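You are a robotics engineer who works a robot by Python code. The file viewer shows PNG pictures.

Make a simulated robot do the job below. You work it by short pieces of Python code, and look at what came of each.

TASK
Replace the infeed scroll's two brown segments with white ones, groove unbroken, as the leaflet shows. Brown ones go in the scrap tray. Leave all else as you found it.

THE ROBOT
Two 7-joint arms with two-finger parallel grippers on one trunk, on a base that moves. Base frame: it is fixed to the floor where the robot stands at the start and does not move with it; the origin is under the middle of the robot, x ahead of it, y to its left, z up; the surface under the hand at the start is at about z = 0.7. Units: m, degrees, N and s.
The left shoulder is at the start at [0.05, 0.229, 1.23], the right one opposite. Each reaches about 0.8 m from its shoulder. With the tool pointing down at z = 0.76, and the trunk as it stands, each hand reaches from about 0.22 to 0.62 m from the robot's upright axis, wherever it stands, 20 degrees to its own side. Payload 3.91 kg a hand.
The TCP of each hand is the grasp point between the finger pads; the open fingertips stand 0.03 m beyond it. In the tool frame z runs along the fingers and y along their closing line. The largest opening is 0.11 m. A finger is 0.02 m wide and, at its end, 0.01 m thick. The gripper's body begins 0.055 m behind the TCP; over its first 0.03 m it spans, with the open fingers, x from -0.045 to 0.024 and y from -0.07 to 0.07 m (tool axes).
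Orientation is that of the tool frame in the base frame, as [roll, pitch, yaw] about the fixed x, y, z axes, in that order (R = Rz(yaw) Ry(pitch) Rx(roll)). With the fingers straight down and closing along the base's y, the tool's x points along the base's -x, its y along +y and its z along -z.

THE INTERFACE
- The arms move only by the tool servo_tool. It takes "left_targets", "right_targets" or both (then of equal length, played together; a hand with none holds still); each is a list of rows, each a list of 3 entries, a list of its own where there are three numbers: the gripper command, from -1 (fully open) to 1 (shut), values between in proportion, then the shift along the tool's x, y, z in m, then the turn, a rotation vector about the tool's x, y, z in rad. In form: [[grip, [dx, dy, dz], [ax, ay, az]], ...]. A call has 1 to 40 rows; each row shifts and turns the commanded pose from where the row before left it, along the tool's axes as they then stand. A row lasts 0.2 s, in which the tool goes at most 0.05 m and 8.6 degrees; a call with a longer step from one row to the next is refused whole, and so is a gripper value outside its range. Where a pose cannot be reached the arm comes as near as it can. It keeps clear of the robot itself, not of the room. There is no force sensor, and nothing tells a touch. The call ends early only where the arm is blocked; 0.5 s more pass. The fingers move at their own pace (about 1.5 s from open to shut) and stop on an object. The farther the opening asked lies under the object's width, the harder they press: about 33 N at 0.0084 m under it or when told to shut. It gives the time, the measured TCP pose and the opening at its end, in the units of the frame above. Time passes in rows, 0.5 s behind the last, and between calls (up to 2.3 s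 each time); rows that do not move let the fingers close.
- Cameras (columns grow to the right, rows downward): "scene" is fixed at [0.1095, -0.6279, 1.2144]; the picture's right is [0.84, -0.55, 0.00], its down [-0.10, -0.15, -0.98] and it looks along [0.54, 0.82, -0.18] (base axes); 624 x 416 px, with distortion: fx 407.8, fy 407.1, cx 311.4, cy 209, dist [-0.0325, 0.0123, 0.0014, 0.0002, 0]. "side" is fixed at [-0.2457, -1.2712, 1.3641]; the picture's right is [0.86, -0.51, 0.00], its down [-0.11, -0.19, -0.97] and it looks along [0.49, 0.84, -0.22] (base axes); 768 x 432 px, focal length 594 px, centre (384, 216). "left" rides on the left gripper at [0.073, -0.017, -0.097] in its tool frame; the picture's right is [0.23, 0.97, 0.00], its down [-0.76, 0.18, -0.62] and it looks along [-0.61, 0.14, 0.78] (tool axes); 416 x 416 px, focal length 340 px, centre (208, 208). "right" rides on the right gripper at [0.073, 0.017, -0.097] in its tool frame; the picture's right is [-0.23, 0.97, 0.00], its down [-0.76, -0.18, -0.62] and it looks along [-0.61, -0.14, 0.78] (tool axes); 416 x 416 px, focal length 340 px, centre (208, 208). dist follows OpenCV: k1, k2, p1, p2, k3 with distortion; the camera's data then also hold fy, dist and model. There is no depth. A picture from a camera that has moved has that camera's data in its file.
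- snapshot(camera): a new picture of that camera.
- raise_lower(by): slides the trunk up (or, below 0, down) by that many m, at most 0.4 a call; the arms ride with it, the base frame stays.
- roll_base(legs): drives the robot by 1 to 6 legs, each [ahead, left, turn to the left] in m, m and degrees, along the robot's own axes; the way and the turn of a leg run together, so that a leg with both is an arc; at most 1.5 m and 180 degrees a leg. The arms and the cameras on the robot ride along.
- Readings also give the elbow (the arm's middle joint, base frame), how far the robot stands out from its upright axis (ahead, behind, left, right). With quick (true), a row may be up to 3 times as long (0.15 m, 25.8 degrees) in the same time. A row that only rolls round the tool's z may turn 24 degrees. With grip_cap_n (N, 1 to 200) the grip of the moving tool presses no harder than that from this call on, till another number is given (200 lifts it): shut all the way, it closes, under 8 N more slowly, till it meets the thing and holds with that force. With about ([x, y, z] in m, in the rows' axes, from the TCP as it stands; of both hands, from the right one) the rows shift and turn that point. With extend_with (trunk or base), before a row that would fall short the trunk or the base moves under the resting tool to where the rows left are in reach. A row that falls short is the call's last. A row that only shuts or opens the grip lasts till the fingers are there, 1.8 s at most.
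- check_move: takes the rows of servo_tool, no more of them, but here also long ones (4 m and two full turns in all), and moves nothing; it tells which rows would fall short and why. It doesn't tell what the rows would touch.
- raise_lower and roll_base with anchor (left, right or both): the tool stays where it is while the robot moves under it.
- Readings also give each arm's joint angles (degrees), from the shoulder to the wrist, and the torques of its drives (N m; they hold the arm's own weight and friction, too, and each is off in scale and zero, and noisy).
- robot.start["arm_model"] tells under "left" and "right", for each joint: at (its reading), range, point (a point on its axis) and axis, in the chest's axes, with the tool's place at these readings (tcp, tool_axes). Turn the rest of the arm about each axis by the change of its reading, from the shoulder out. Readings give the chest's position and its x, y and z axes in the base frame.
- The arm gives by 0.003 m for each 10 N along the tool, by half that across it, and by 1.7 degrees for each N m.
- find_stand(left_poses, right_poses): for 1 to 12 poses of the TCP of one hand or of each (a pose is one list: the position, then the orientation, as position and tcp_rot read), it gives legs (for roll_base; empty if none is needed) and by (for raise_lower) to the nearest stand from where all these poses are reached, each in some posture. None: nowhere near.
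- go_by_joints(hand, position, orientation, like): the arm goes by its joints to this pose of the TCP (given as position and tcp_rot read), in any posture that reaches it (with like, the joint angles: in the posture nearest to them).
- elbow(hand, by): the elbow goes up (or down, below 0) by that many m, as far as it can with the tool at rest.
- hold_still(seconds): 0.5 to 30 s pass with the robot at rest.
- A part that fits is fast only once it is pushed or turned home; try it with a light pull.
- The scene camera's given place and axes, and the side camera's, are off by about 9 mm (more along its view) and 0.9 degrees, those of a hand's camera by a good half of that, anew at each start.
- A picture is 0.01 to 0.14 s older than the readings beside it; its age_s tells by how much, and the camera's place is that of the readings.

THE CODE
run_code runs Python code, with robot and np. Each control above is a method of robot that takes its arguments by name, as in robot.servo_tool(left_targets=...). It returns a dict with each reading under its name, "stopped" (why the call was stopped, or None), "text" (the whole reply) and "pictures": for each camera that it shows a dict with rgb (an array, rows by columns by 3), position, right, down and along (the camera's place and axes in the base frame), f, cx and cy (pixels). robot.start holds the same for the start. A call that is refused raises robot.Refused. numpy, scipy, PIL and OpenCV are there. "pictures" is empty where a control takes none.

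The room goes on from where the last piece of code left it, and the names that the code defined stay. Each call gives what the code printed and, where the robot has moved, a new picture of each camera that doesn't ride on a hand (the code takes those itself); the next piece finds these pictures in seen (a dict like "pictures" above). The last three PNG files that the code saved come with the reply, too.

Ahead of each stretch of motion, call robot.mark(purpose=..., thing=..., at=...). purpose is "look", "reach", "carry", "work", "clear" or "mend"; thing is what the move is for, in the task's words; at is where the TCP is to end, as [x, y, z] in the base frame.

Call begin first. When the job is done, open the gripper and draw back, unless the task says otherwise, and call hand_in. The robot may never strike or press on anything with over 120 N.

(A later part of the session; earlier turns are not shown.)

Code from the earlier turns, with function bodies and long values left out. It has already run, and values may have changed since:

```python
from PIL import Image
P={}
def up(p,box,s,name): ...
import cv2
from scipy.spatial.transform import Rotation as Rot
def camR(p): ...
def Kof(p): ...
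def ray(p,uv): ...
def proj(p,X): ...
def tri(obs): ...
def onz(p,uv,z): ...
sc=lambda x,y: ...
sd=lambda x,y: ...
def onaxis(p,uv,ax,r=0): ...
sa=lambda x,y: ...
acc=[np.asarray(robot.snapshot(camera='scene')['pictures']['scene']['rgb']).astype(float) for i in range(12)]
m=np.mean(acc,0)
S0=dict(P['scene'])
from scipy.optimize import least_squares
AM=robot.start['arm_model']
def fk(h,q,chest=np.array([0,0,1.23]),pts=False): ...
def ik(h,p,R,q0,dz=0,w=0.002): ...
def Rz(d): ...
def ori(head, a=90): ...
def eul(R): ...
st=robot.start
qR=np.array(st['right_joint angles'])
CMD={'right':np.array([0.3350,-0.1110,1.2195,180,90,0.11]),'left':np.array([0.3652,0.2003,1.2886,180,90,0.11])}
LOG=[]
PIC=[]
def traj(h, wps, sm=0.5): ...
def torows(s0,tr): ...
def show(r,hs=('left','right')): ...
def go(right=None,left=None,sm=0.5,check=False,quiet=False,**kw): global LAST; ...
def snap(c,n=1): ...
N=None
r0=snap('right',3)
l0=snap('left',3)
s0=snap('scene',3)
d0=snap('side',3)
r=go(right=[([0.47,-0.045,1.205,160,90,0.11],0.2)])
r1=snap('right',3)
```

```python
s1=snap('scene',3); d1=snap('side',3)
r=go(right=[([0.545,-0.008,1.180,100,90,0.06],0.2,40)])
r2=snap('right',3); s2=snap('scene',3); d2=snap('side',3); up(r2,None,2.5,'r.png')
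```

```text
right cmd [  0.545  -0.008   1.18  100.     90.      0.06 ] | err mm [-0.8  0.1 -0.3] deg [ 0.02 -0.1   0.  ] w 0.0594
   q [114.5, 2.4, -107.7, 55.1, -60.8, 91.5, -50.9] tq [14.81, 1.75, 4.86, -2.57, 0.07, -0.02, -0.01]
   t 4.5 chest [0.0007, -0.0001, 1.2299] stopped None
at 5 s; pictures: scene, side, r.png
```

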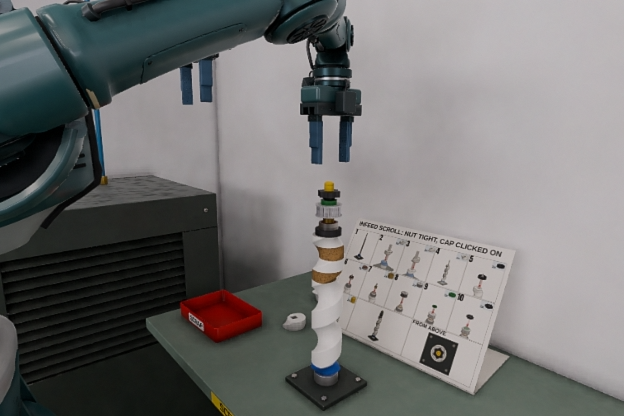

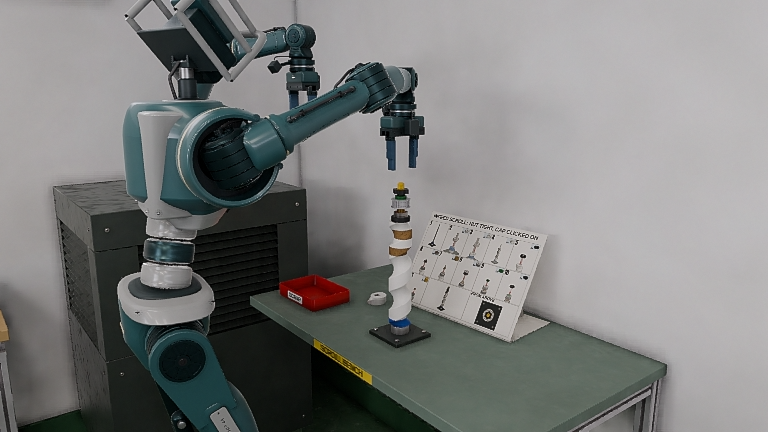

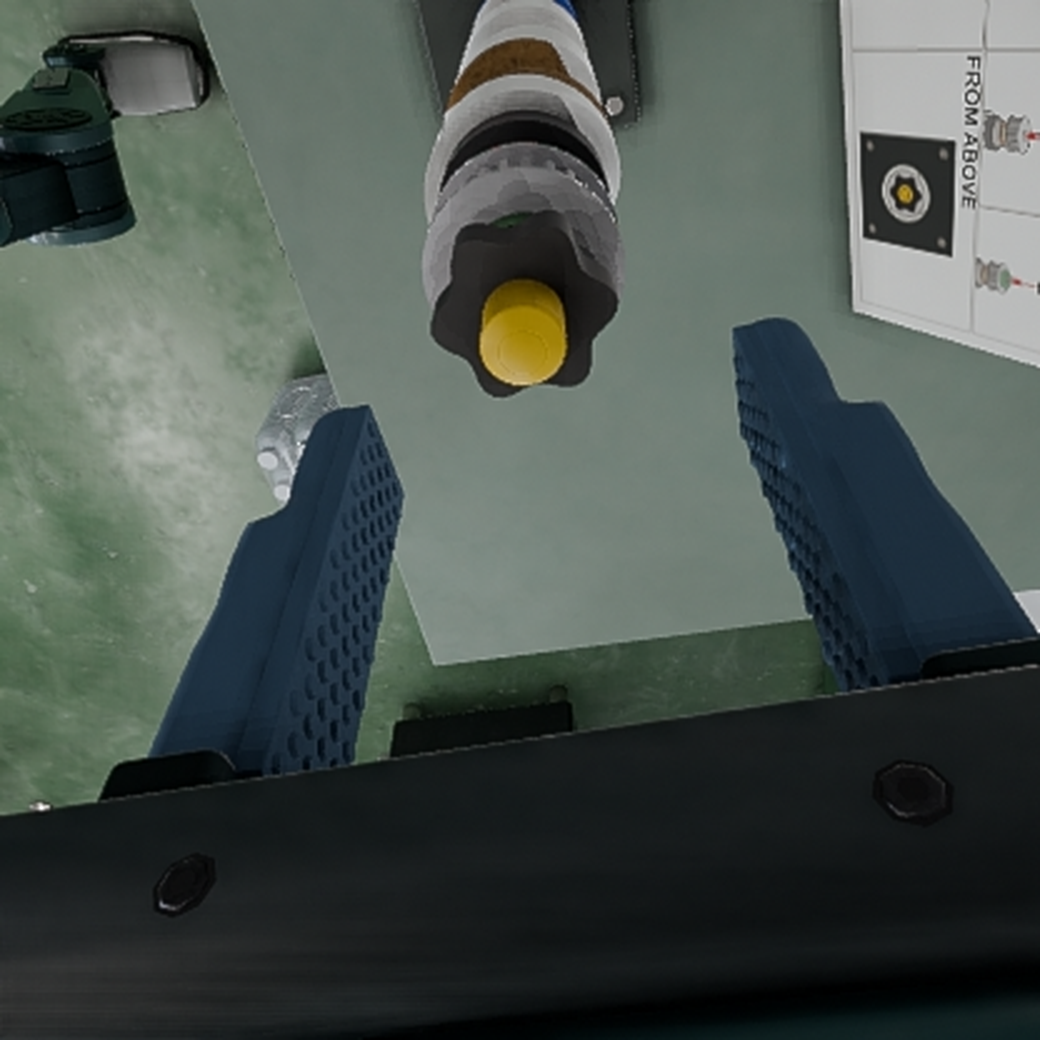

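```python
from PIL import ImageDraw
def crop(p,c,half,s,gain=1.0,gamma=1.0):
    a=np.asarray(p['rgb'],np.float32)
    M=np.array([[s,0,-(c[0]-half-0.5)*s-0.5],[0,s,-(c[1]-half-0.5)*s-0.5]],np.float32)
    n=int(2*half*s); o=cv2.warpAffine(a,M,(n,n),flags=cv2.INTER_CUBIC)
    o=255*np.clip(o*gain/255,0,1)**gamma
    return Image.fromarray(o.astype('uint8'))
def montage(items,name,half=8,s=12,cols=6,gamma=0.8):
    n=int(2*half*s); rows=(len(items)+cols-1)//cols
    im=Image.new('RGB',(cols*n,rows*n))
    for i,(lab,p,c) in enumerate(items):
        t=crop(p,c,half,s,gamma=gamma); d=ImageDraw.Draw(t); m=n/2
        for a,b in(((-10,0),(-3,0)),((3,0),(10,0)),((0,-10),(0,-3)),((0,3),(0,10))): d.line([m+a[0],m+a[1],m+b[0],m+b[1]],fill=(255,0,0))
        d.text((2,2),lab,fill=(0,255,255)); im.paste(t,((i%cols)*n,(i//cols)*n))
    im.save(name)
def blob(p,c,rad,fn,it=4):
    a=np.asarray(p['rgb'],float); W=fn(a); yy,xx=np.mgrid[:a.shape[0],:a.shape[1]]+0.5; c=np.array(c,float)
    for i in range(it):
        m=(xx-c[0])**2+(yy-c[1])**2<rad**2; v=W[m]; lo=np.percentile(v,25); hi=np.percentile(v,92)
        w=np.clip((W-lo)/(hi-lo)-0.2,0,0.5)*m; c=np.array([(w*xx).sum(),(w*yy).sum()])/w.sum()
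    return c
br=lambda a:a.mean(2); yel=lambda a:(a[...,0]+a[...,1])/2-a[...,2]
OBS=[]
def add(n,p,x,y,s=1,rad=None,fn=br):
    c=np.array([x/s,y/s])
    if rad: c=blob(p,c,rad,fn)
    OBS.append([n,p,c])
for n,x,y in[('bn',518,205),('bl',622,169),('br',544,292)]: add(n,r0,x,y,2,6)
add('lc',r0,437,441,2);add('ly',r0,518,452,2,5,yel);add('tb',r0,285,600,2)
add('bn',r1,532,87,2.5,7);add('bf',r1,738,104,2.5,7);add('lc',r1,567,467,2.5);add('ly',r1,673,444,2.5,6,yel);add('tb',r1,467,735,2.5);add('cap',r1,793,425,2.5)
add('br',r2,614,104,2.5,5);add('lc',r2,853,311,2.5);add('ly',r2,905,193,2.5,6,yel);add('cap',r2,523,343,2.5)
for n,p,pts in[('1',r1,[(232,433),(275,518),(896,294),(893,400)]),('2',r2,[(369,405),(404,495),(733,328),(739,430)])]:
    for k,(x,y) in zip(['f-+','f--','f++','f+-'],pts): add(k,p,x,y,2.5)
montage([(o[0]+' %d'%o[1]['id'],o[1],o[2]) for o in OBS],'a.png')
im=Image.new('RGB',(1200,600)); im.paste(crop(r1,(315,165),30,10),(0,0)); im.paste(crop(r2,(209,135),30,10),(600,0)); im.save('b.png')
```

```text
at 5 s; pictures: a.png, b.png
```

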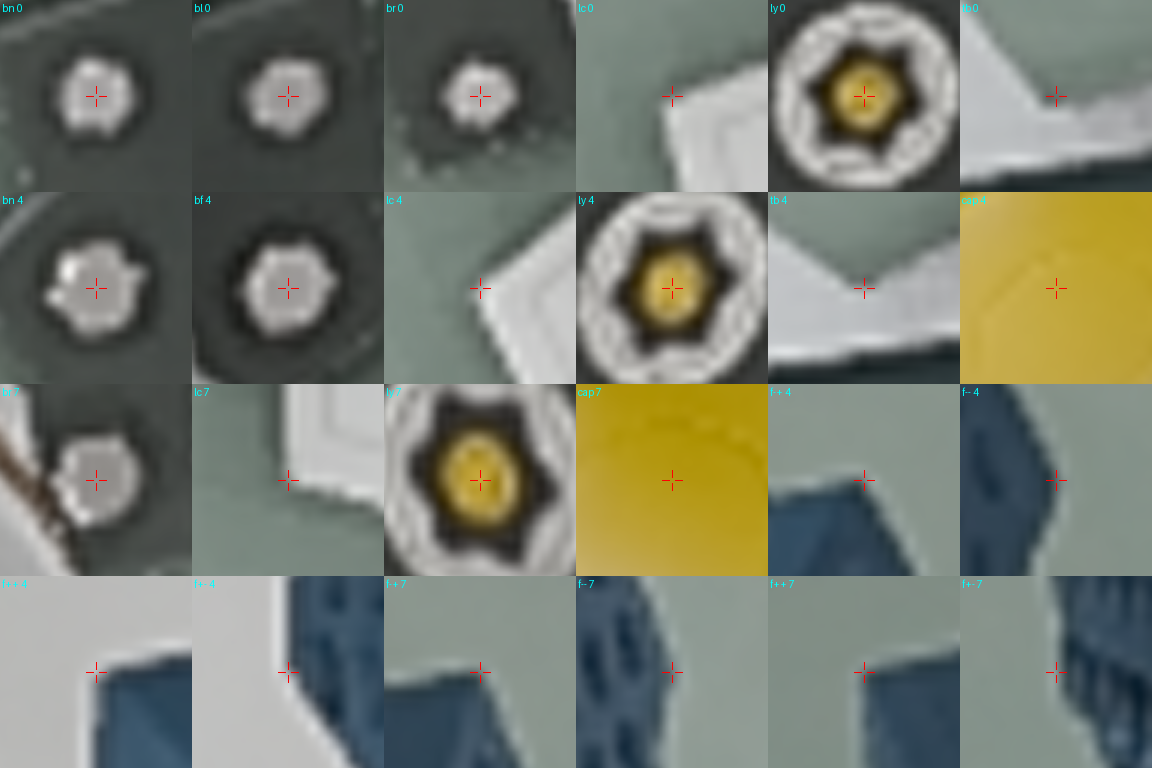

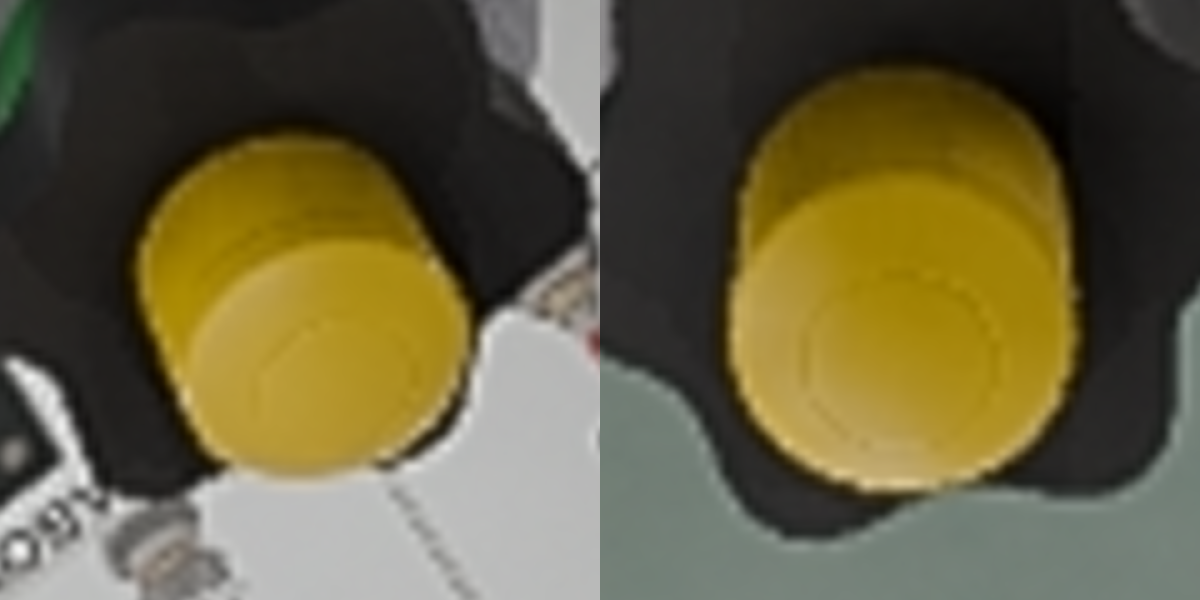

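```python
def setobs(n,p,c):
    for o in OBS:
        if o[0]==n and o[1] is p: o[2]=np.array(c,float); return
    OBS.append([n,p,np.array(c,float)])
def shift(n,p,dx,dy):
    for o in OBS:
        if o[0]==n and o[1] is p: o[2]=o[2]+np.array([dx,dy])/12
setobs('cap',r1,(318.7,173.5)); setobs('cap',r2,(209.2,141.2))
shift('lc',r0,-10,8); shift('tb',r0,-10,10); shift('lc',r1,-4,2); shift('lc',r2,-2,3); shift('f--',r1,2,0); shift('f+-',r1,0,12); shift('f+-',r2,0,12);shift('f-+',r2,2,-2)
def nommount(h):
    sg=1 if h=='right' else -1
    az=np.radians(13.2)*sg; el=np.radians(38.62)
    u=np.array([np.cos(az),np.sin(az),0]); rt=np.array([-np.sin(az),np.cos(az),0]); al=-np.sin(el)*u+np.array([0,0,np.cos(el)])
    return np.array([0.073,0.017*sg,-0.097]),np.array([rt,np.cross(al,rt),al]).T
CAL={k:np.zeros(6) for k in('right','left','scene','side')}; DP={}
def toolpose(p,h,d=None):
    s=p['cmd'][h]; t=s[:3].copy(); R=ori(s[3],s[4])
    if d is not None: t=t+d[:3]; R=Rot.from_rotvec(d[3:]).as_matrix()@R
    return t,R
def campose(p,cal=None,d=None):
    c=p['cam']; cal=(cal or CAL)[c]
    if c in('left','right'):
        t,R=toolpose(p,c,d); m,M=nommount(c)
        return t+R@(m+cal[:3]),R@M@Rot.from_rotvec(cal[3:]).as_matrix()
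    return np.array(P[c]['position'])+cal[:3],camR(P[c])@Rot.from_rotvec(cal[3:]).as_matrix()
def pj(p,X,cal=None,d=None):
    o,R=campose(p,cal,d); c=(np.atleast_2d(X)-o)@R; x=c[:,0]/c[:,2]; y=c[:,1]/c[:,2]
    if 'dist' in p:
        k1,k2,p1,p2,k3=p['dist']; rr=x*x+y*y; g=1+k1*rr+k2*rr*rr
        x,y=x*g+2*p1*x*y+p2*(rr+2*x*x),y*g+p1*(rr+2*y*y)+2*p2*x*y
    return np.c_[p['f']*x+p['cx'],p.get('fy',p['f'])*y+p['cy']]
def C(p,d=None):
    o,R=campose(p,None,d); q=dict(p); q.update(position=o,right=R[:,0],down=R[:,1],along=R[:,2]); return q
PT={}
def ba(verbose=True):
    names=sorted({o[0] for o in OBS if o[0][0]!='f'})
    pics=sorted({o[1]['id'] for o in OBS if o[1]['cam'] in('left','right') and o[0][0]!='f'})
    for n in names:
        if n not in PT:
            ob=[(C(o[1]),o[2]) for o in OBS if o[0]==n]
            PT[n]=tri(ob)[0] if len(ob)>1 else onz(*ob[0],0.71)
    cams=list(CAL)
    x0=np.r_[np.concatenate([CAL[c] for c in cams]),np.zeros(6*len(pics)),np.concatenate([PT[n] for n in names]),FG]
    def un(x):
        cal={c:x[6*i:6*i+6] for i,c in enumerate(cams)}; k=24
        dp={i:x[k+6*j:k+6*j+6] for j,i in enumerate(pics)}; k+=6*len(pics)
        pt={n:x[k+3*j:k+3*j+3] for j,n in enumerate(names)}
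        return cal,dp,pt,x[-3:]
    def res(x,raw=False):
        cal,dp,pt,fg=un(x); r=[]
        for n,p,c in OBS:
            if n[0]=='f':
                h=p['cam']; t,R=toolpose(p,h); w=p['read'][h+'_grip_width']
                X=t+R@np.array([(1 if n[2]=='+' else -1)*fg[0],(1 if n[1]=='+' else -1)*(w/2+fg[1]),fg[2]])
                r.append((pj(p,X,cal)[0]-c)/(1 if raw else 0.6))
            else: r.append((pj(p,pt[n],cal,dp.get(p['id']))[0]-c)/(1 if raw else 0.35))
        if raw: return r
        for c in cams: r.append(cal[c]/(np.r_[[0.003]*3,[0.006]*3] if c in('left','right') else np.r_[[0.007]*3,[0.011]*3]))
        for i in pics: r.append(dp[i]/np.r_[[0.0003]*3,[0.0008]*3])
        r.append((fg-[0.01,0,0.03])/[0.001,0.0005,0.0005])
        for n in names: r.append((pt[n]-PT[n])/1.0)
        bs=[n for n in('bn','bl','br','bf') if n in pt]
        r.append(np.array([pt[n][2]-pt['bn'][2] for n in bs])/0.0002)
        r.append((pt['bn']+pt['bf']-pt['bl']-pt['br'])[:2]/0.0002)
        r.append(((pt['bn']+pt['bf'])/2-pt['cap'])[:2]/0.0006)
        return np.concatenate(r)
    s=least_squares(res,x0,x_scale=0.001,loss='soft_l1',f_scale=2)
    cal,dp,pt,fg=un(s.x); CAL.update(cal); DP.update(dp); PT.update(pt); FG[:]=fg
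    sd_=np.sqrt(np.diag(np.linalg.inv(s.jac.T@s.jac))); sc_,_,sp,_=un(sd_)
    if verbose:
        for c in cams: print(c,np.round(CAL[c][:3]*1e3,2),np.round(np.degrees(CAL[c][3:]),2),'+-',np.round(sc_[c][:3]*1e3,2),np.round(np.degrees(sc_[c][3:]),2))
        for n in names: print(n,PT[n],np.round(sp[n]*1e3,2))
        print('fg',FG); print([(o[0],o[1]['id'],np.round(r,1).tolist()) for o,r in zip(OBS,res(s.x,True)) if np.abs(r).max()>0.45])
        print({i:np.round(np.r_[d[:3]*1e3,np.degrees(d[3:])],2).tolist() for i,d in dp.items()})
FG=np.array([0.01,0,0.03])
for n,xy in[('bn',sc(377,826)),('bl',sc(170,667)),('br',sc(616,692))]: add(n,s0,*xy,1,4)
add('ly',s0,335+620/6,215+828/6,1,4,yel); add('lc',s0,335+833/6,215+1080/6)
add('cap',s0,280+393/8,170+94/8)
for n,xy in[('bn',sd(222,1021)),('bl',sd(95,957)),('br',sd(383,969))]: add(n,d0,*xy,1,3.5)
add('cap',d0,*sd(244,74)); add('ly',d0,488,315,1,3,yel)
for n,x,y in[('bn',95,71),('bl',198,83),('bf',207,182)]: add(n,l0,x,y,2,6)
for k,(x,y) in zip(['f-+','f--','f++','f+-'],[(138,222),(140,305),(661,337),(623,402)]): add(k,l0,x,y,2)
ba()
montage([(o[0]+' %d'%o[1]['id'],o[1],o[2]) for o in OBS[24:]],'a.png')
```

```text
Traceback (most recent call last):
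  File "code11", line 84, in <module>
    ba()
    ~~^^
  File "code11", line 68, in ba
    s=least_squares(res,x0,x_scale=0.001,loss='soft_l1',f_scale=2)
  File "code11", line 54, in res
    h=p['cam']; t,R=toolpose(p,h); w=p['read'][h+'_grip_width']
                                     ~~~~~~~~~^^^^^^^^^^^^^^^^^
KeyError: 'right_grip_width'
at 5 s; pictures: none, as the robot has not moved
```

```python
print(r0['read'])
for p in PIC:
    src=st if p['id']<=3 else (LOG[0][1] if p['id']<=6 else LOG[1][1])
    p['read']={k:v for k,v in src.items() if k not in('pictures','arm_model')}
def snap(c,n=3):
    rs=[robot.snapshot(camera=c) for i in range(n)]
    p=dict(rs[-1]['pictures'][c]); p['rgb']=np.mean([np.asarray(r['pictures'][c]['rgb'],float) for r in rs],0)
    p['cam']=c; p['cmd']={h:CMD[h].copy() for h in CMD}; p['read']={k:v for k,v in LAST.items() if k!='pictures'}
    p['id']=len(PIC); PIC.append(p); return p
ba()
montage([(o[0]+' %d'%o[1]['id'],o[1],o[2]) for o in OBS[24:]],'a.png')
```

```text
{'stopped': None, 'text': 'taken', 'taken': ''}
right [ 0.94 -5.36  1.84] [ 0.93 -0.25 -0.18] +- [0.52 0.25 0.84] [0.09 0.08 0.09]
left [ 2.34  2.24 -0.13] [-0.45 -0.02 -0.4 ] +- [0.52 0.39 0.79] [0.11 0.12 0.12]
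scene [ 2.48  8.3  -2.52] [-0.69 -0.37 -0.57] +- [3.49 4.23 4.56] [0.37 0.28 0.11]
side [-0.19  0.63  2.7 ] [ 0.08 -0.12 -0.12] +- [5.73 5.88 6.19] [0.24 0.23 0.16]
bf [0.5789 0.0384 0.7162] [0.65 0.7  1.93]
bl [0.4872 0.0265 0.7164] [0.65 0.69 1.92]
bn [ 0.4992 -0.0646  0.7163] [0.57 0.59 1.92]
br [ 0.591  -0.0527  0.7163] [0.62 0.63 1.93]
cap [ 0.5389 -0.0132  1.115 ] [0.33 0.39 0.82]
lc [ 0.7633 -0.1994  0.7024] [1.19 0.94 2.42]
ly [ 0.7657 -0.1059  0.7435] [1.09 0.81 2.18]
tb [ 1.0075 -0.4758  0.7025] [7.11 4.65 6.67]
fg [0.0096 0.0005 0.03  ]
[('lc', 0, [-0.5, -0.1]), ('ly', 4, [0.5, -0.2]), ('f--', 4, [0.1, 0.5]), ('f++', 7, [-0.7, 0.4]), ('f+-', 7, [0.5, -0.8]), ('bn', 3, [-0.1, -0.7]), ('br', 3, [-0.8, 1.0]), ('f++', 1, [-0.3, -0.7]), ('f+-', 1, [0.3, 0.5])]
{0: [-0.03, -0.2, 0.01, -0.05, 0.0, -0.03], 1: [0.02, -0.01, 0.01, -0.0, -0.01, -0.0], 4: [0.02, 0.29, 0.0, 0.07, 0.01, 0.03], 7: [-0.02, -0.07, -0.02, -0.02, 0.0, -0.0]}
at 5 s; pictures: a.png
```

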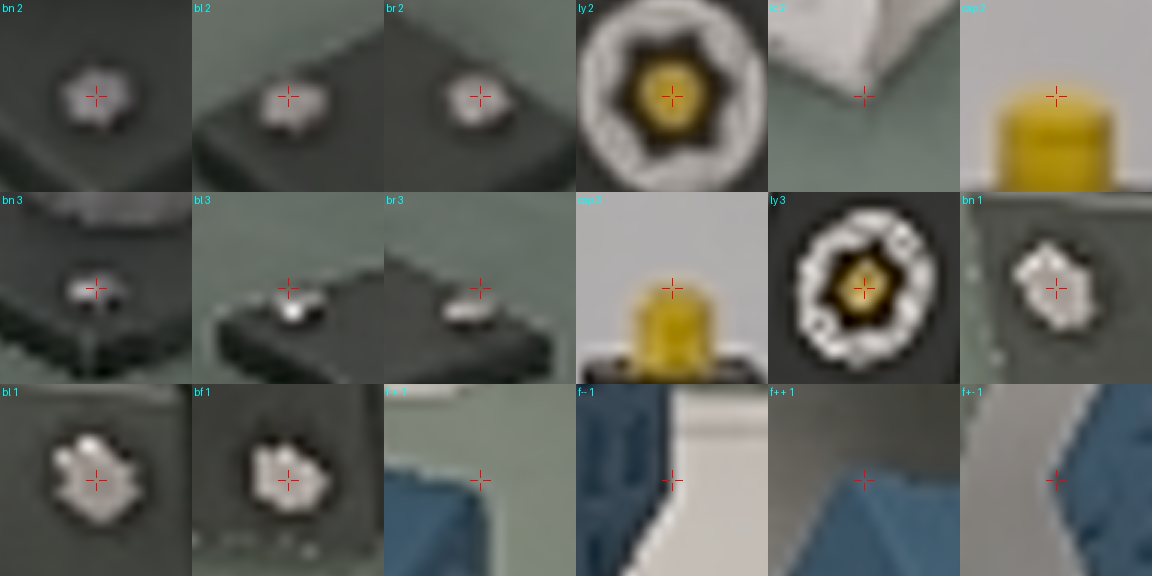

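```python
shift('bl',d0,8,18); shift('br',d0,-10,20); shift('bl',s0,4,8); shift('br',s0,0,4); shift('f-+',l0,3,10); shift('f++',l0,-12,-12); shift('bn',d0,0,2)
ba()
AX=PT['cap'][:2].copy()
S=C(s0)
sa=lambda x,y:(280+x/8,170+y/8)
for nm,(xl,xr,yl),(yt,yb) in [('cap',(352,434,135),(112,172)),('nut',(305,483,185),(178,228)),('green',(328,456,255),(250,287)),('pulley',(282,497,320),(292,388)),('brass',(345,433,405),(390,428)),('bearing',(312,466,440),(433,482)),('collar',(279,495,490),(492,540)),('white',(258,512,560),(545,625)),('brown',(310,513,660),(625,730)),('white2',(258,505,780),(730,825)),('brown2',(256,497,830),(825,910))]:
    L=onaxis(S,sa(xl,yl),AX);R=onaxis(S,sa(xr,yl),AX);d=np.linalg.norm(L-R)
    xm=(xl+xr)/2
    print(nm,'dia %.4f'%d,'top %.4f bot %.4f'%(onaxis(S,sa(xm,yt),AX,d/2)[2],onaxis(S,sa(xm,yb),AX,d/2)[2]),(L+R)/2)
def circ(c,r,z,n=72): 
    t=np.linspace(0,2*np.pi,n); return np.c_[c[0]+r*np.cos(t),c[1]+r*np.sin(t),np.full(n,z)]
def overlay(p,curves,c,half,s,name=None,gamma=0.8,d=None,dots=True):
    im=crop(p,c,half,s,gamma=gamma); dr=ImageDraw.Draw(im); cols=[(255,0,0),(0,255,255),(255,0,255),(0,255,0),(255,128,0)]
    for i,X in enumerate(curves):
        uv=(pj(p,X,None,d)-np.array(c)+half)*s
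        if dots:
            for u in uv: dr.rectangle([u[0]-0.8,u[1]-0.8,u[0]+0.8,u[1]+0.8],fill=cols[i%5])
        else: dr.line([tuple(u) for u in uv],fill=cols[i%5])
    if name: im.save(name)
    return im
cv=[circ(AX,0.009,1.1135),circ(AX,0.009,1.1015),circ(AX,0.021,1.1005),circ(AX,0.015,1.084),circ(AX,0.025,1.075),circ(AX,0.025,1.053),circ(AX,0.018,1.041),circ(AX,0.025,1.029),circ(AX,0.025,1.017)]
overlay(s0,cv,(329,212),38,14,'a.png'); overlay(r1,cv,(300,135),60,9,'b.png',d=DP[4])
```

```text
right [ 0.75 -5.32  1.85] [ 0.99 -0.28 -0.19] +- [0.52 0.25 0.84] [0.09 0.08 0.09]
left [ 2.58  2.28 -0.45] [-0.47 -0.04 -0.26] +- [0.53 0.38 0.79] [0.11 0.12 0.11]
scene [ 2.02  4.98 -4.02] [-0.55 -0.49 -0.54] +- [3.45 3.94 4.43] [0.35 0.26 0.11]
side [-1.26  0.42 -0.09] [ 0.2  -0.09 -0.05] +- [5.7  5.72 6.  ] [0.23 0.22 0.15]
bf [0.579  0.0384 0.7145] [0.64 0.7  1.9 ]
bl [0.4874 0.0265 0.7145] [0.64 0.7  1.89]
bn [ 0.4991 -0.0646  0.7145] [0.57 0.59 1.88]
br [ 0.5907 -0.0526  0.7145] [0.61 0.62 1.89]
cap [ 0.5388 -0.0132  1.115 ] [0.33 0.39 0.82]
lc [ 0.7632 -0.1995  0.7015] [1.18 0.93 2.38]
ly [ 0.7654 -0.1058  0.7431] [1.07 0.81 2.14]
tb [ 1.0077 -0.4762  0.7012] [7.09 4.64 6.66]
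fg [0.0096 0.0004 0.0299]
[('ly', 4, [0.5, -0.2]), ('f--', 4, [0.0, 0.5]), ('f++', 7, [-0.8, 0.5]), ('f+-', 7, [0.5, -0.8]), ('f-+', 1, [-0.0, -0.5]), ('f--', 1, [0.1, 0.6])]
{0: [-0.05, -0.19, -0.01, -0.04, 0.01, -0.03], 1: [0.03, -0.01, 0.01, -0.0, -0.01, 0.0], 4: [0.07, 0.3, 0.02, 0.08, 0.0, 0.03], 7: [-0.05, -0.09, -0.02, -0.03, 0.01, -0.01]}
cap dia 0.0188 top 1.1121 bot 1.0983 [ 0.539  -0.0134  1.1055]
nut dia 0.0410 top 1.0986 bot 1.0873 [ 0.5393 -0.0136  1.0938]
green dia 0.0296 top 1.0812 bot 1.0726 [ 0.5392 -0.0135  1.0774]
pulley dia 0.0499 top 1.0734 bot 1.0513 [ 0.5389 -0.0133  1.062 ]
brass dia 0.0205 top 1.0476 bot 1.0386 [ 0.5391 -0.0134  1.0417]
bearing dia 0.0360 top 1.0393 bot 1.0277 [ 0.5392 -0.0135  1.0333]
collar dia 0.0507 top 1.0272 bot 1.0159 [ 0.5389 -0.0133  1.0212]
white dia 0.0599 top 1.0160 bot 0.9972 [ 0.5387 -0.0132  1.0042]
brown dia 0.0481 top 0.9955 bot 0.9703 [ 0.5442 -0.017   0.9797]
white2 dia 0.0591 top 0.9720 bot 0.9491 [ 0.5387 -0.0132  0.9496]
brown2 dia 0.0578 top 0.9488 bot 0.9280 [ 0.5379 -0.0126  0.937 ]
at 5 s; pictures: a.png, b.png
```

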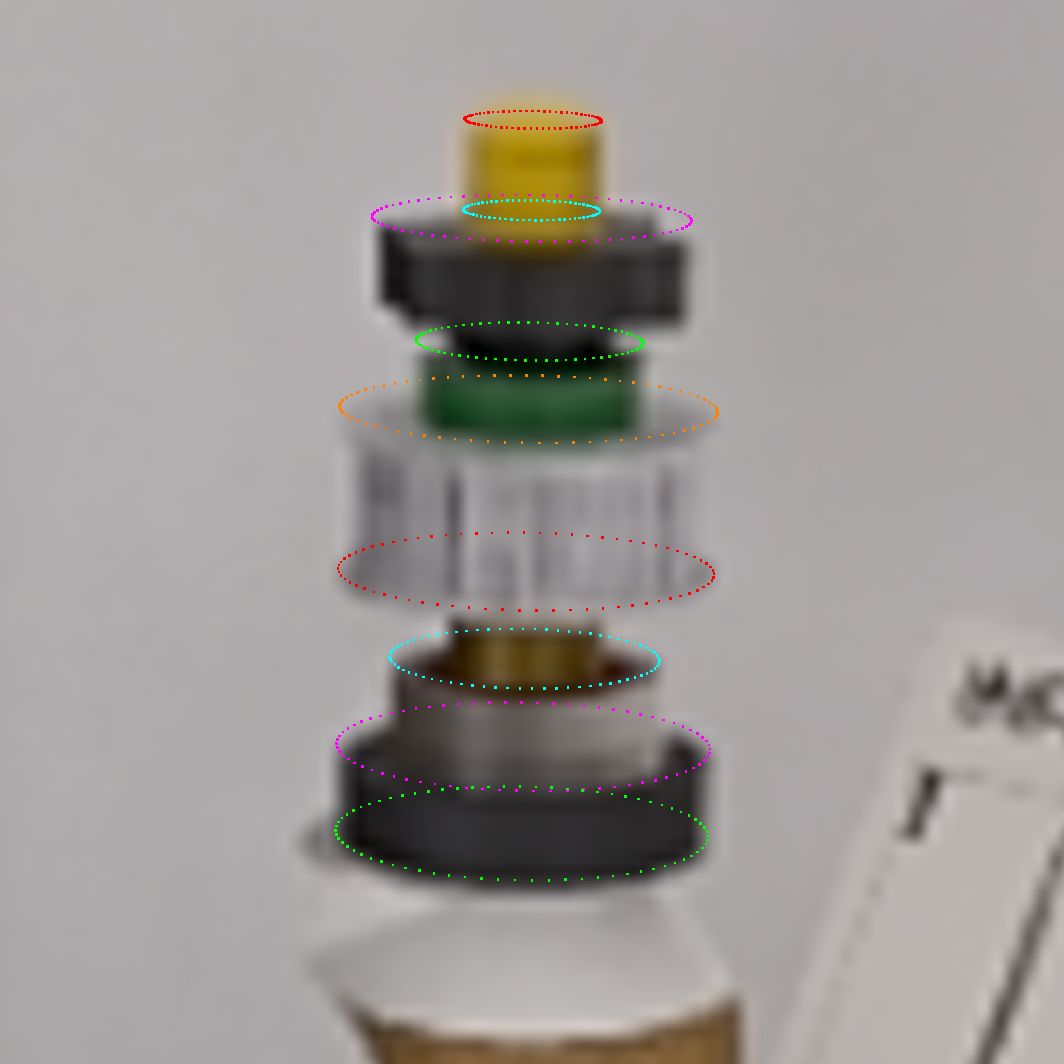

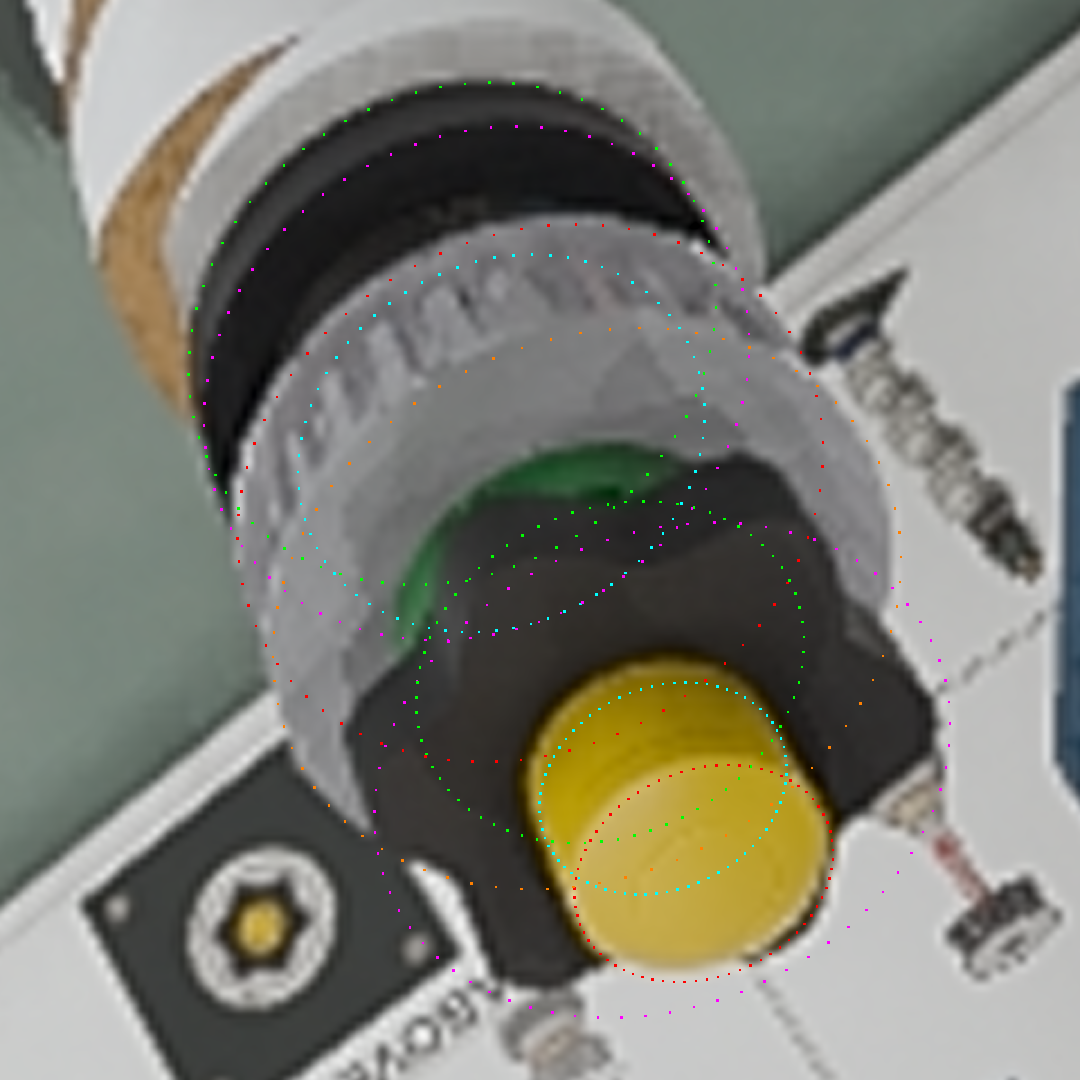

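```python
robot.mark(purpose='reach',thing='yellow cap',at=[AX[0],AX[1],1.1305])
r=go(right=[([AX[0],AX[1],1.16,90,90,0.04],0.1),([N,N,1.1305,N,N,0.036],0.07)],sm=0.4)
r3=snap('right'); s3=snap('scene')
cv=[circ(AX,0.005,1.115),circ(AX,0.009,1.098),circ(AX,0.0205,1.098)]
overlay(r3,cv,(208,170),90,6,'a.png'); overlay(s3,cv,(329,190),38,12,'b.png')
```

```text
right cmd [ 0.5388 -0.0132  1.1305 90.     90.      0.036 ] | err mm [-0.6  0.2  0.9] deg [-0.2  0.2  0.1] w 0.0364
   q [111.7, 5.3, -110.3, 62.6, -62.4, 85.1, -38.0] tq [15.68, 2.22, 4.97, -2.23, -0.07, -0.15, -0.01]
   t 6.4 chest [0.0007, -0.0001, 1.2299] stopped None
at 6 s; pictures: scene, side, a.png, b.png
```

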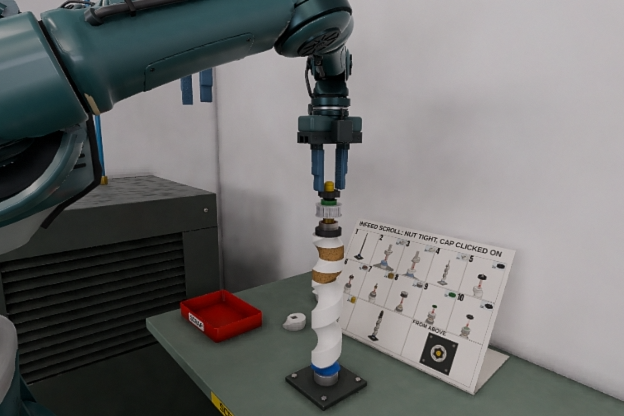

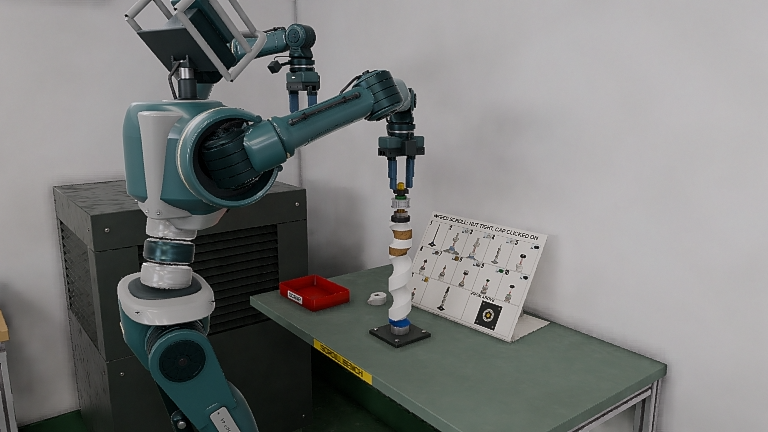

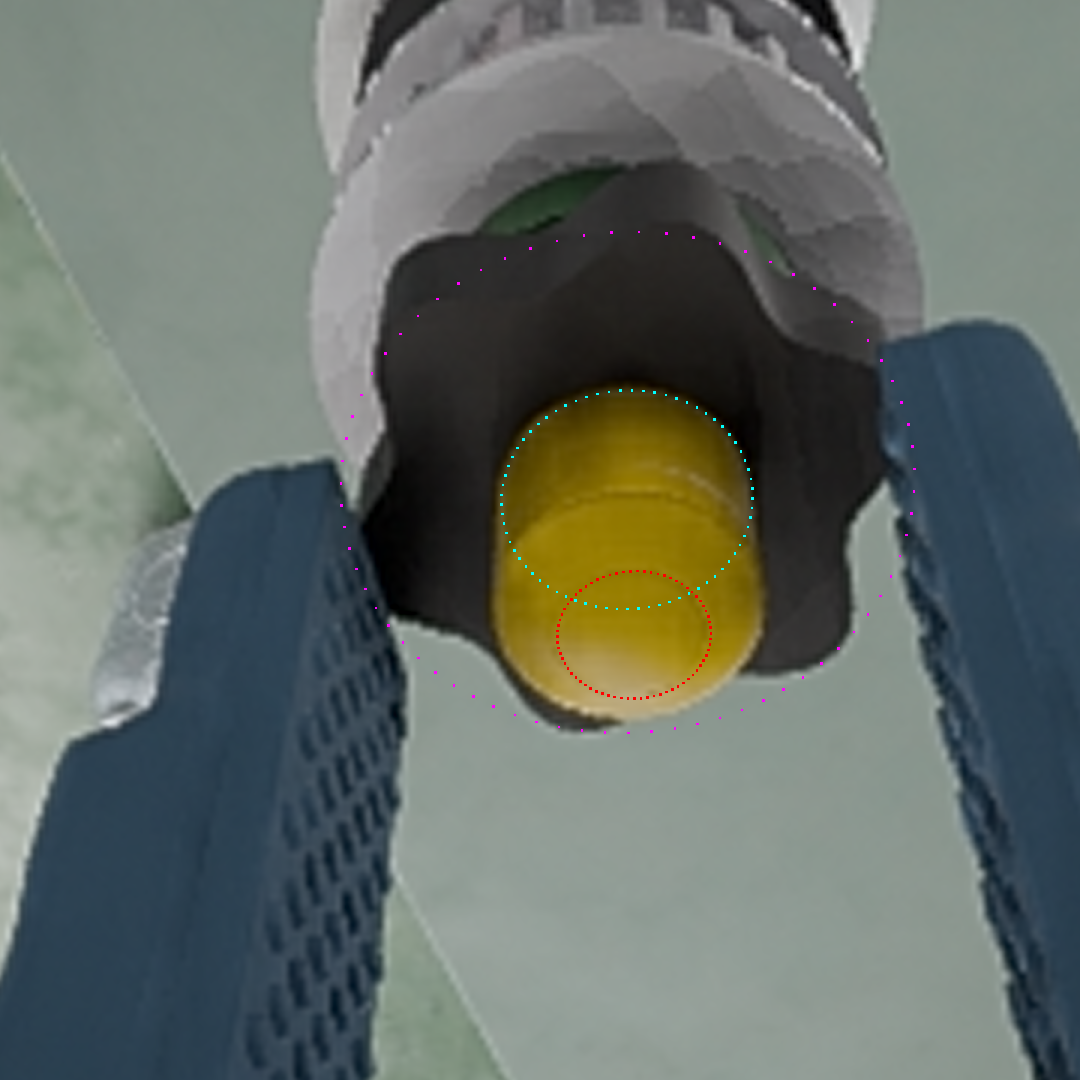

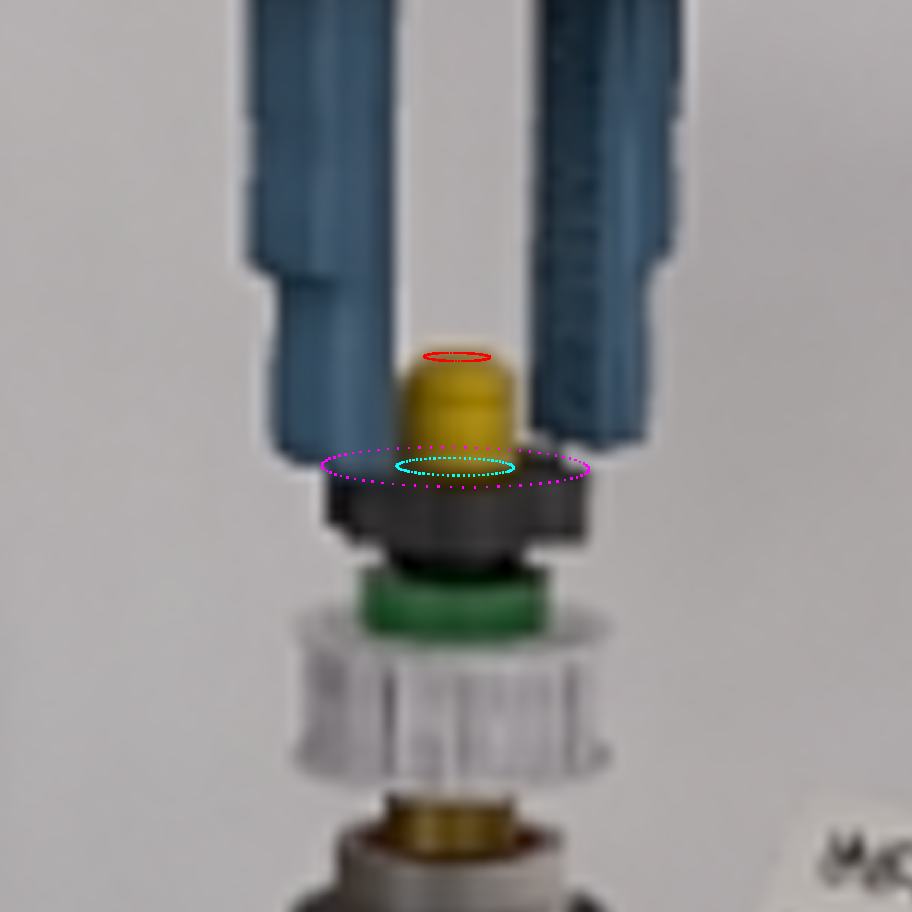

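```python
def grip(h,w,cap=None,extra=0):
    global LAST
    g=float(np.clip(1-2*w/0.11,-1,1)); kw={} if cap is None else {'grip_cap_n':cap}
    r=robot.servo_tool(**{h+'_targets':[[g,[0,0,0],[0,0,0]]]*(1+extra)},**kw); CMD[h][5]=w; LAST=r
    LOG.append(({k:CMD[k].copy() for k in CMD},{k:v for k,v in r.items() if k!='pictures'})); show(r,[h]); return r
robot.mark(purpose='work',thing='yellow cap',at=[AX[0],AX[1],1.165])
grip('right',0.0)
r4=snap('right')
r=go(right=[([N,N,1.142,N,N,N],0.02),([N,N,1.165,N,N,N],0.06)],sm=0.4)
r5=snap('right'); s5=snap('scene')
im=Image.new('RGB',(1440,720)); im.paste(overlay(r4,cv,(218,170),90,4),(0,0)); im.paste(overlay(r5,cv,(218,170),90,4),(720,0)); im.save('a.png')
overlay(s5,cv,(329,185),38,12,'b.png')
```

```text
right cmd [ 0.5388 -0.0132  1.1305 90.     90.      0.    ] | err mm [-0.8  0.1  0.9] deg [-0.1  0.1  0.1] w 0.0171
   q [111.7, 5.4, -110.3, 62.8, -62.5, 85.0, -37.9] tq [15.68, 2.4, 5.02, -2.19, -0.02, -0.25, -0.03]
   t 7.2 chest [0.0006, -0.0001, 1.2299] stopped None
right cmd [ 0.5388 -0.0132  1.165  90.     90.      0.    ] | err mm [-0.9 -0.6  0.1] deg [-0.1  0.1  0.1] w 0.017
   q [114.6, 4.4, -109.9, 60.1, -60.0, 88.2, -39.4] tq [15.19, 1.52, 4.78, -2.57, 0.04, -0.04, -0.02]
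   t 8.9 chest [0.0004, -0.0006, 1.2315] stopped None
at 9 s; pictures: scene, side, a.png, b.png
```

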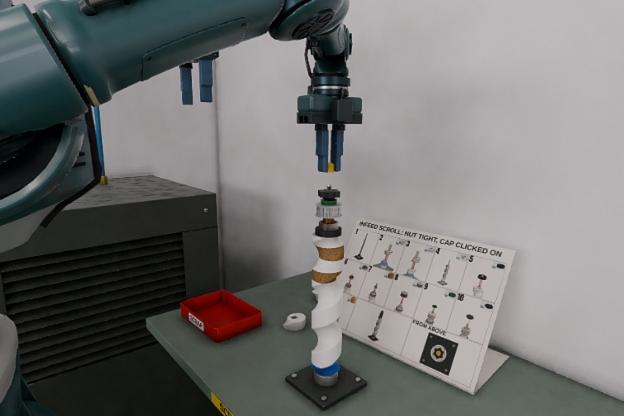

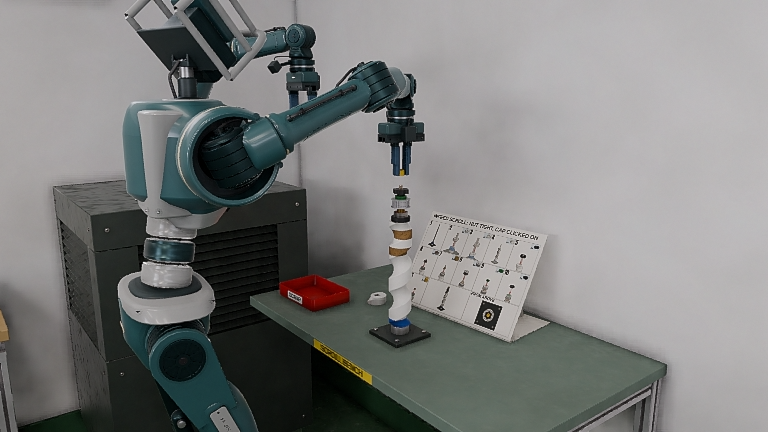

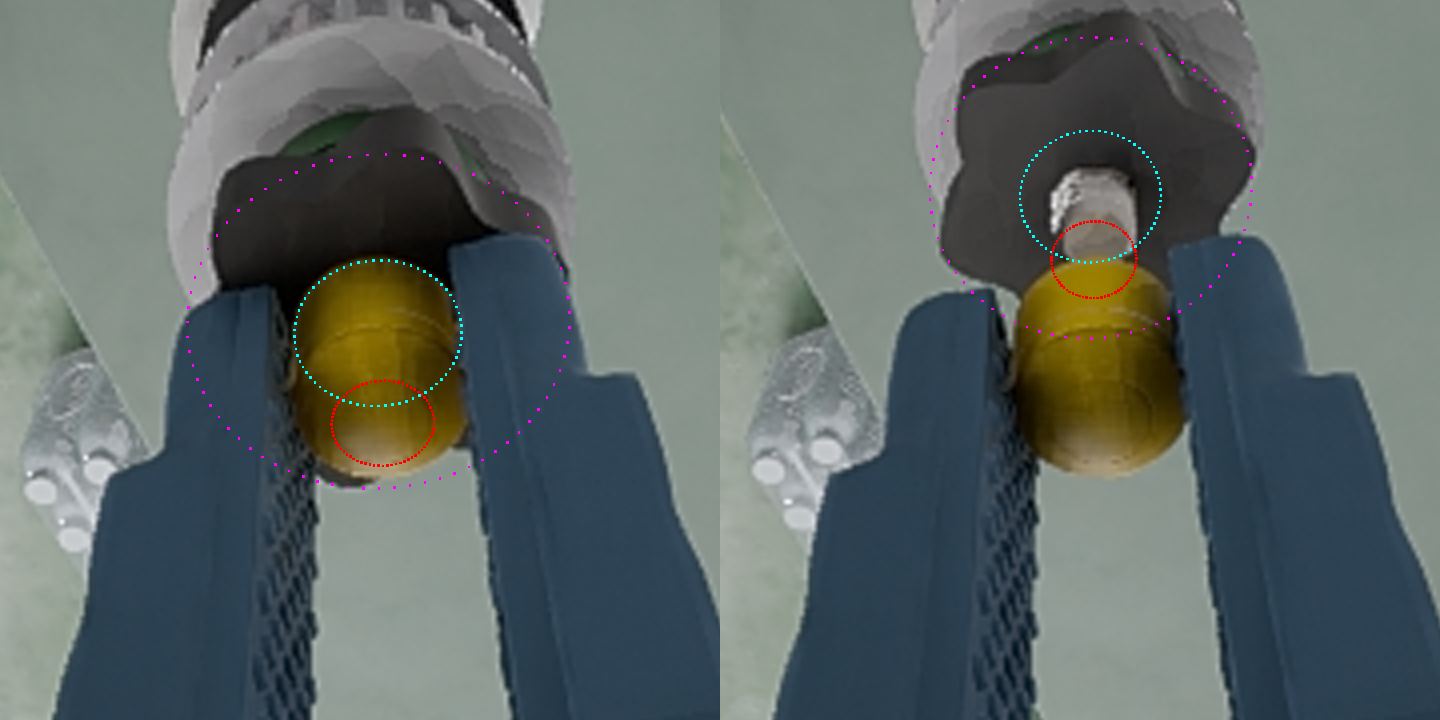

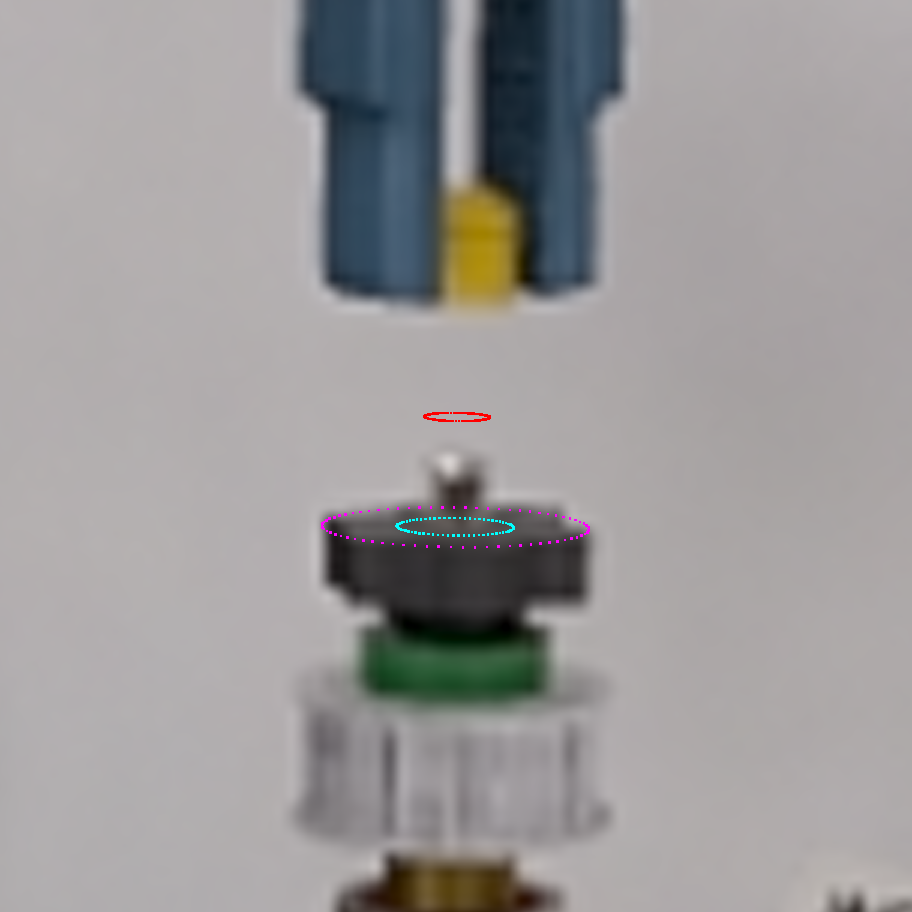

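```python
SPOT={'cap':(0.46,-0.32),'nut':(0.545,-0.32),'green':(0.46,-0.26),'pulley':(0.545,-0.255),'brass':(0.46,-0.20),'bearing':(0.545,-0.19)}
x,y=SPOT['cap']
wp=[([0.515,-0.13,1.14,70,N,N],0.22),([x,y,0.80,-10,N,N],0.24),([N,N,0.738,N,N,N],0.12)]
go(right=wp,check=True)
robot.mark(purpose='carry',thing='yellow cap',at=[x,y,0.7325])
r=go(right=wp)
r6=snap('right'); d6=snap('side')
up(r6,None,2,'a.png')
c=pj(d6,[x,y,0.72])[0]
overlay(d6,[circ((x,y),0.009,0.7055),circ((x,y),0.03,0.70)],c,36,12,'b.png')
```

```text
19 rows; every row is in reach
right cmd [  0.46   -0.32    0.738 -10.     90.      0.   ] | err mm [-0.8 -0.7  1.1] deg [ 0.15  0.28 -0.1 ] w 0.017
   q [72.3, 41.4, -123.1, 71.7, -89.7, 43.6, 44.3] tq [12.83, 2.46, 4.12, 0.28, -0.09, -0.17, 0.02]
   t 13.0 chest [-0.0014, -0.0002, 1.2305] stopped None
at 13 s; pictures: scene, side, a.png, b.png
```

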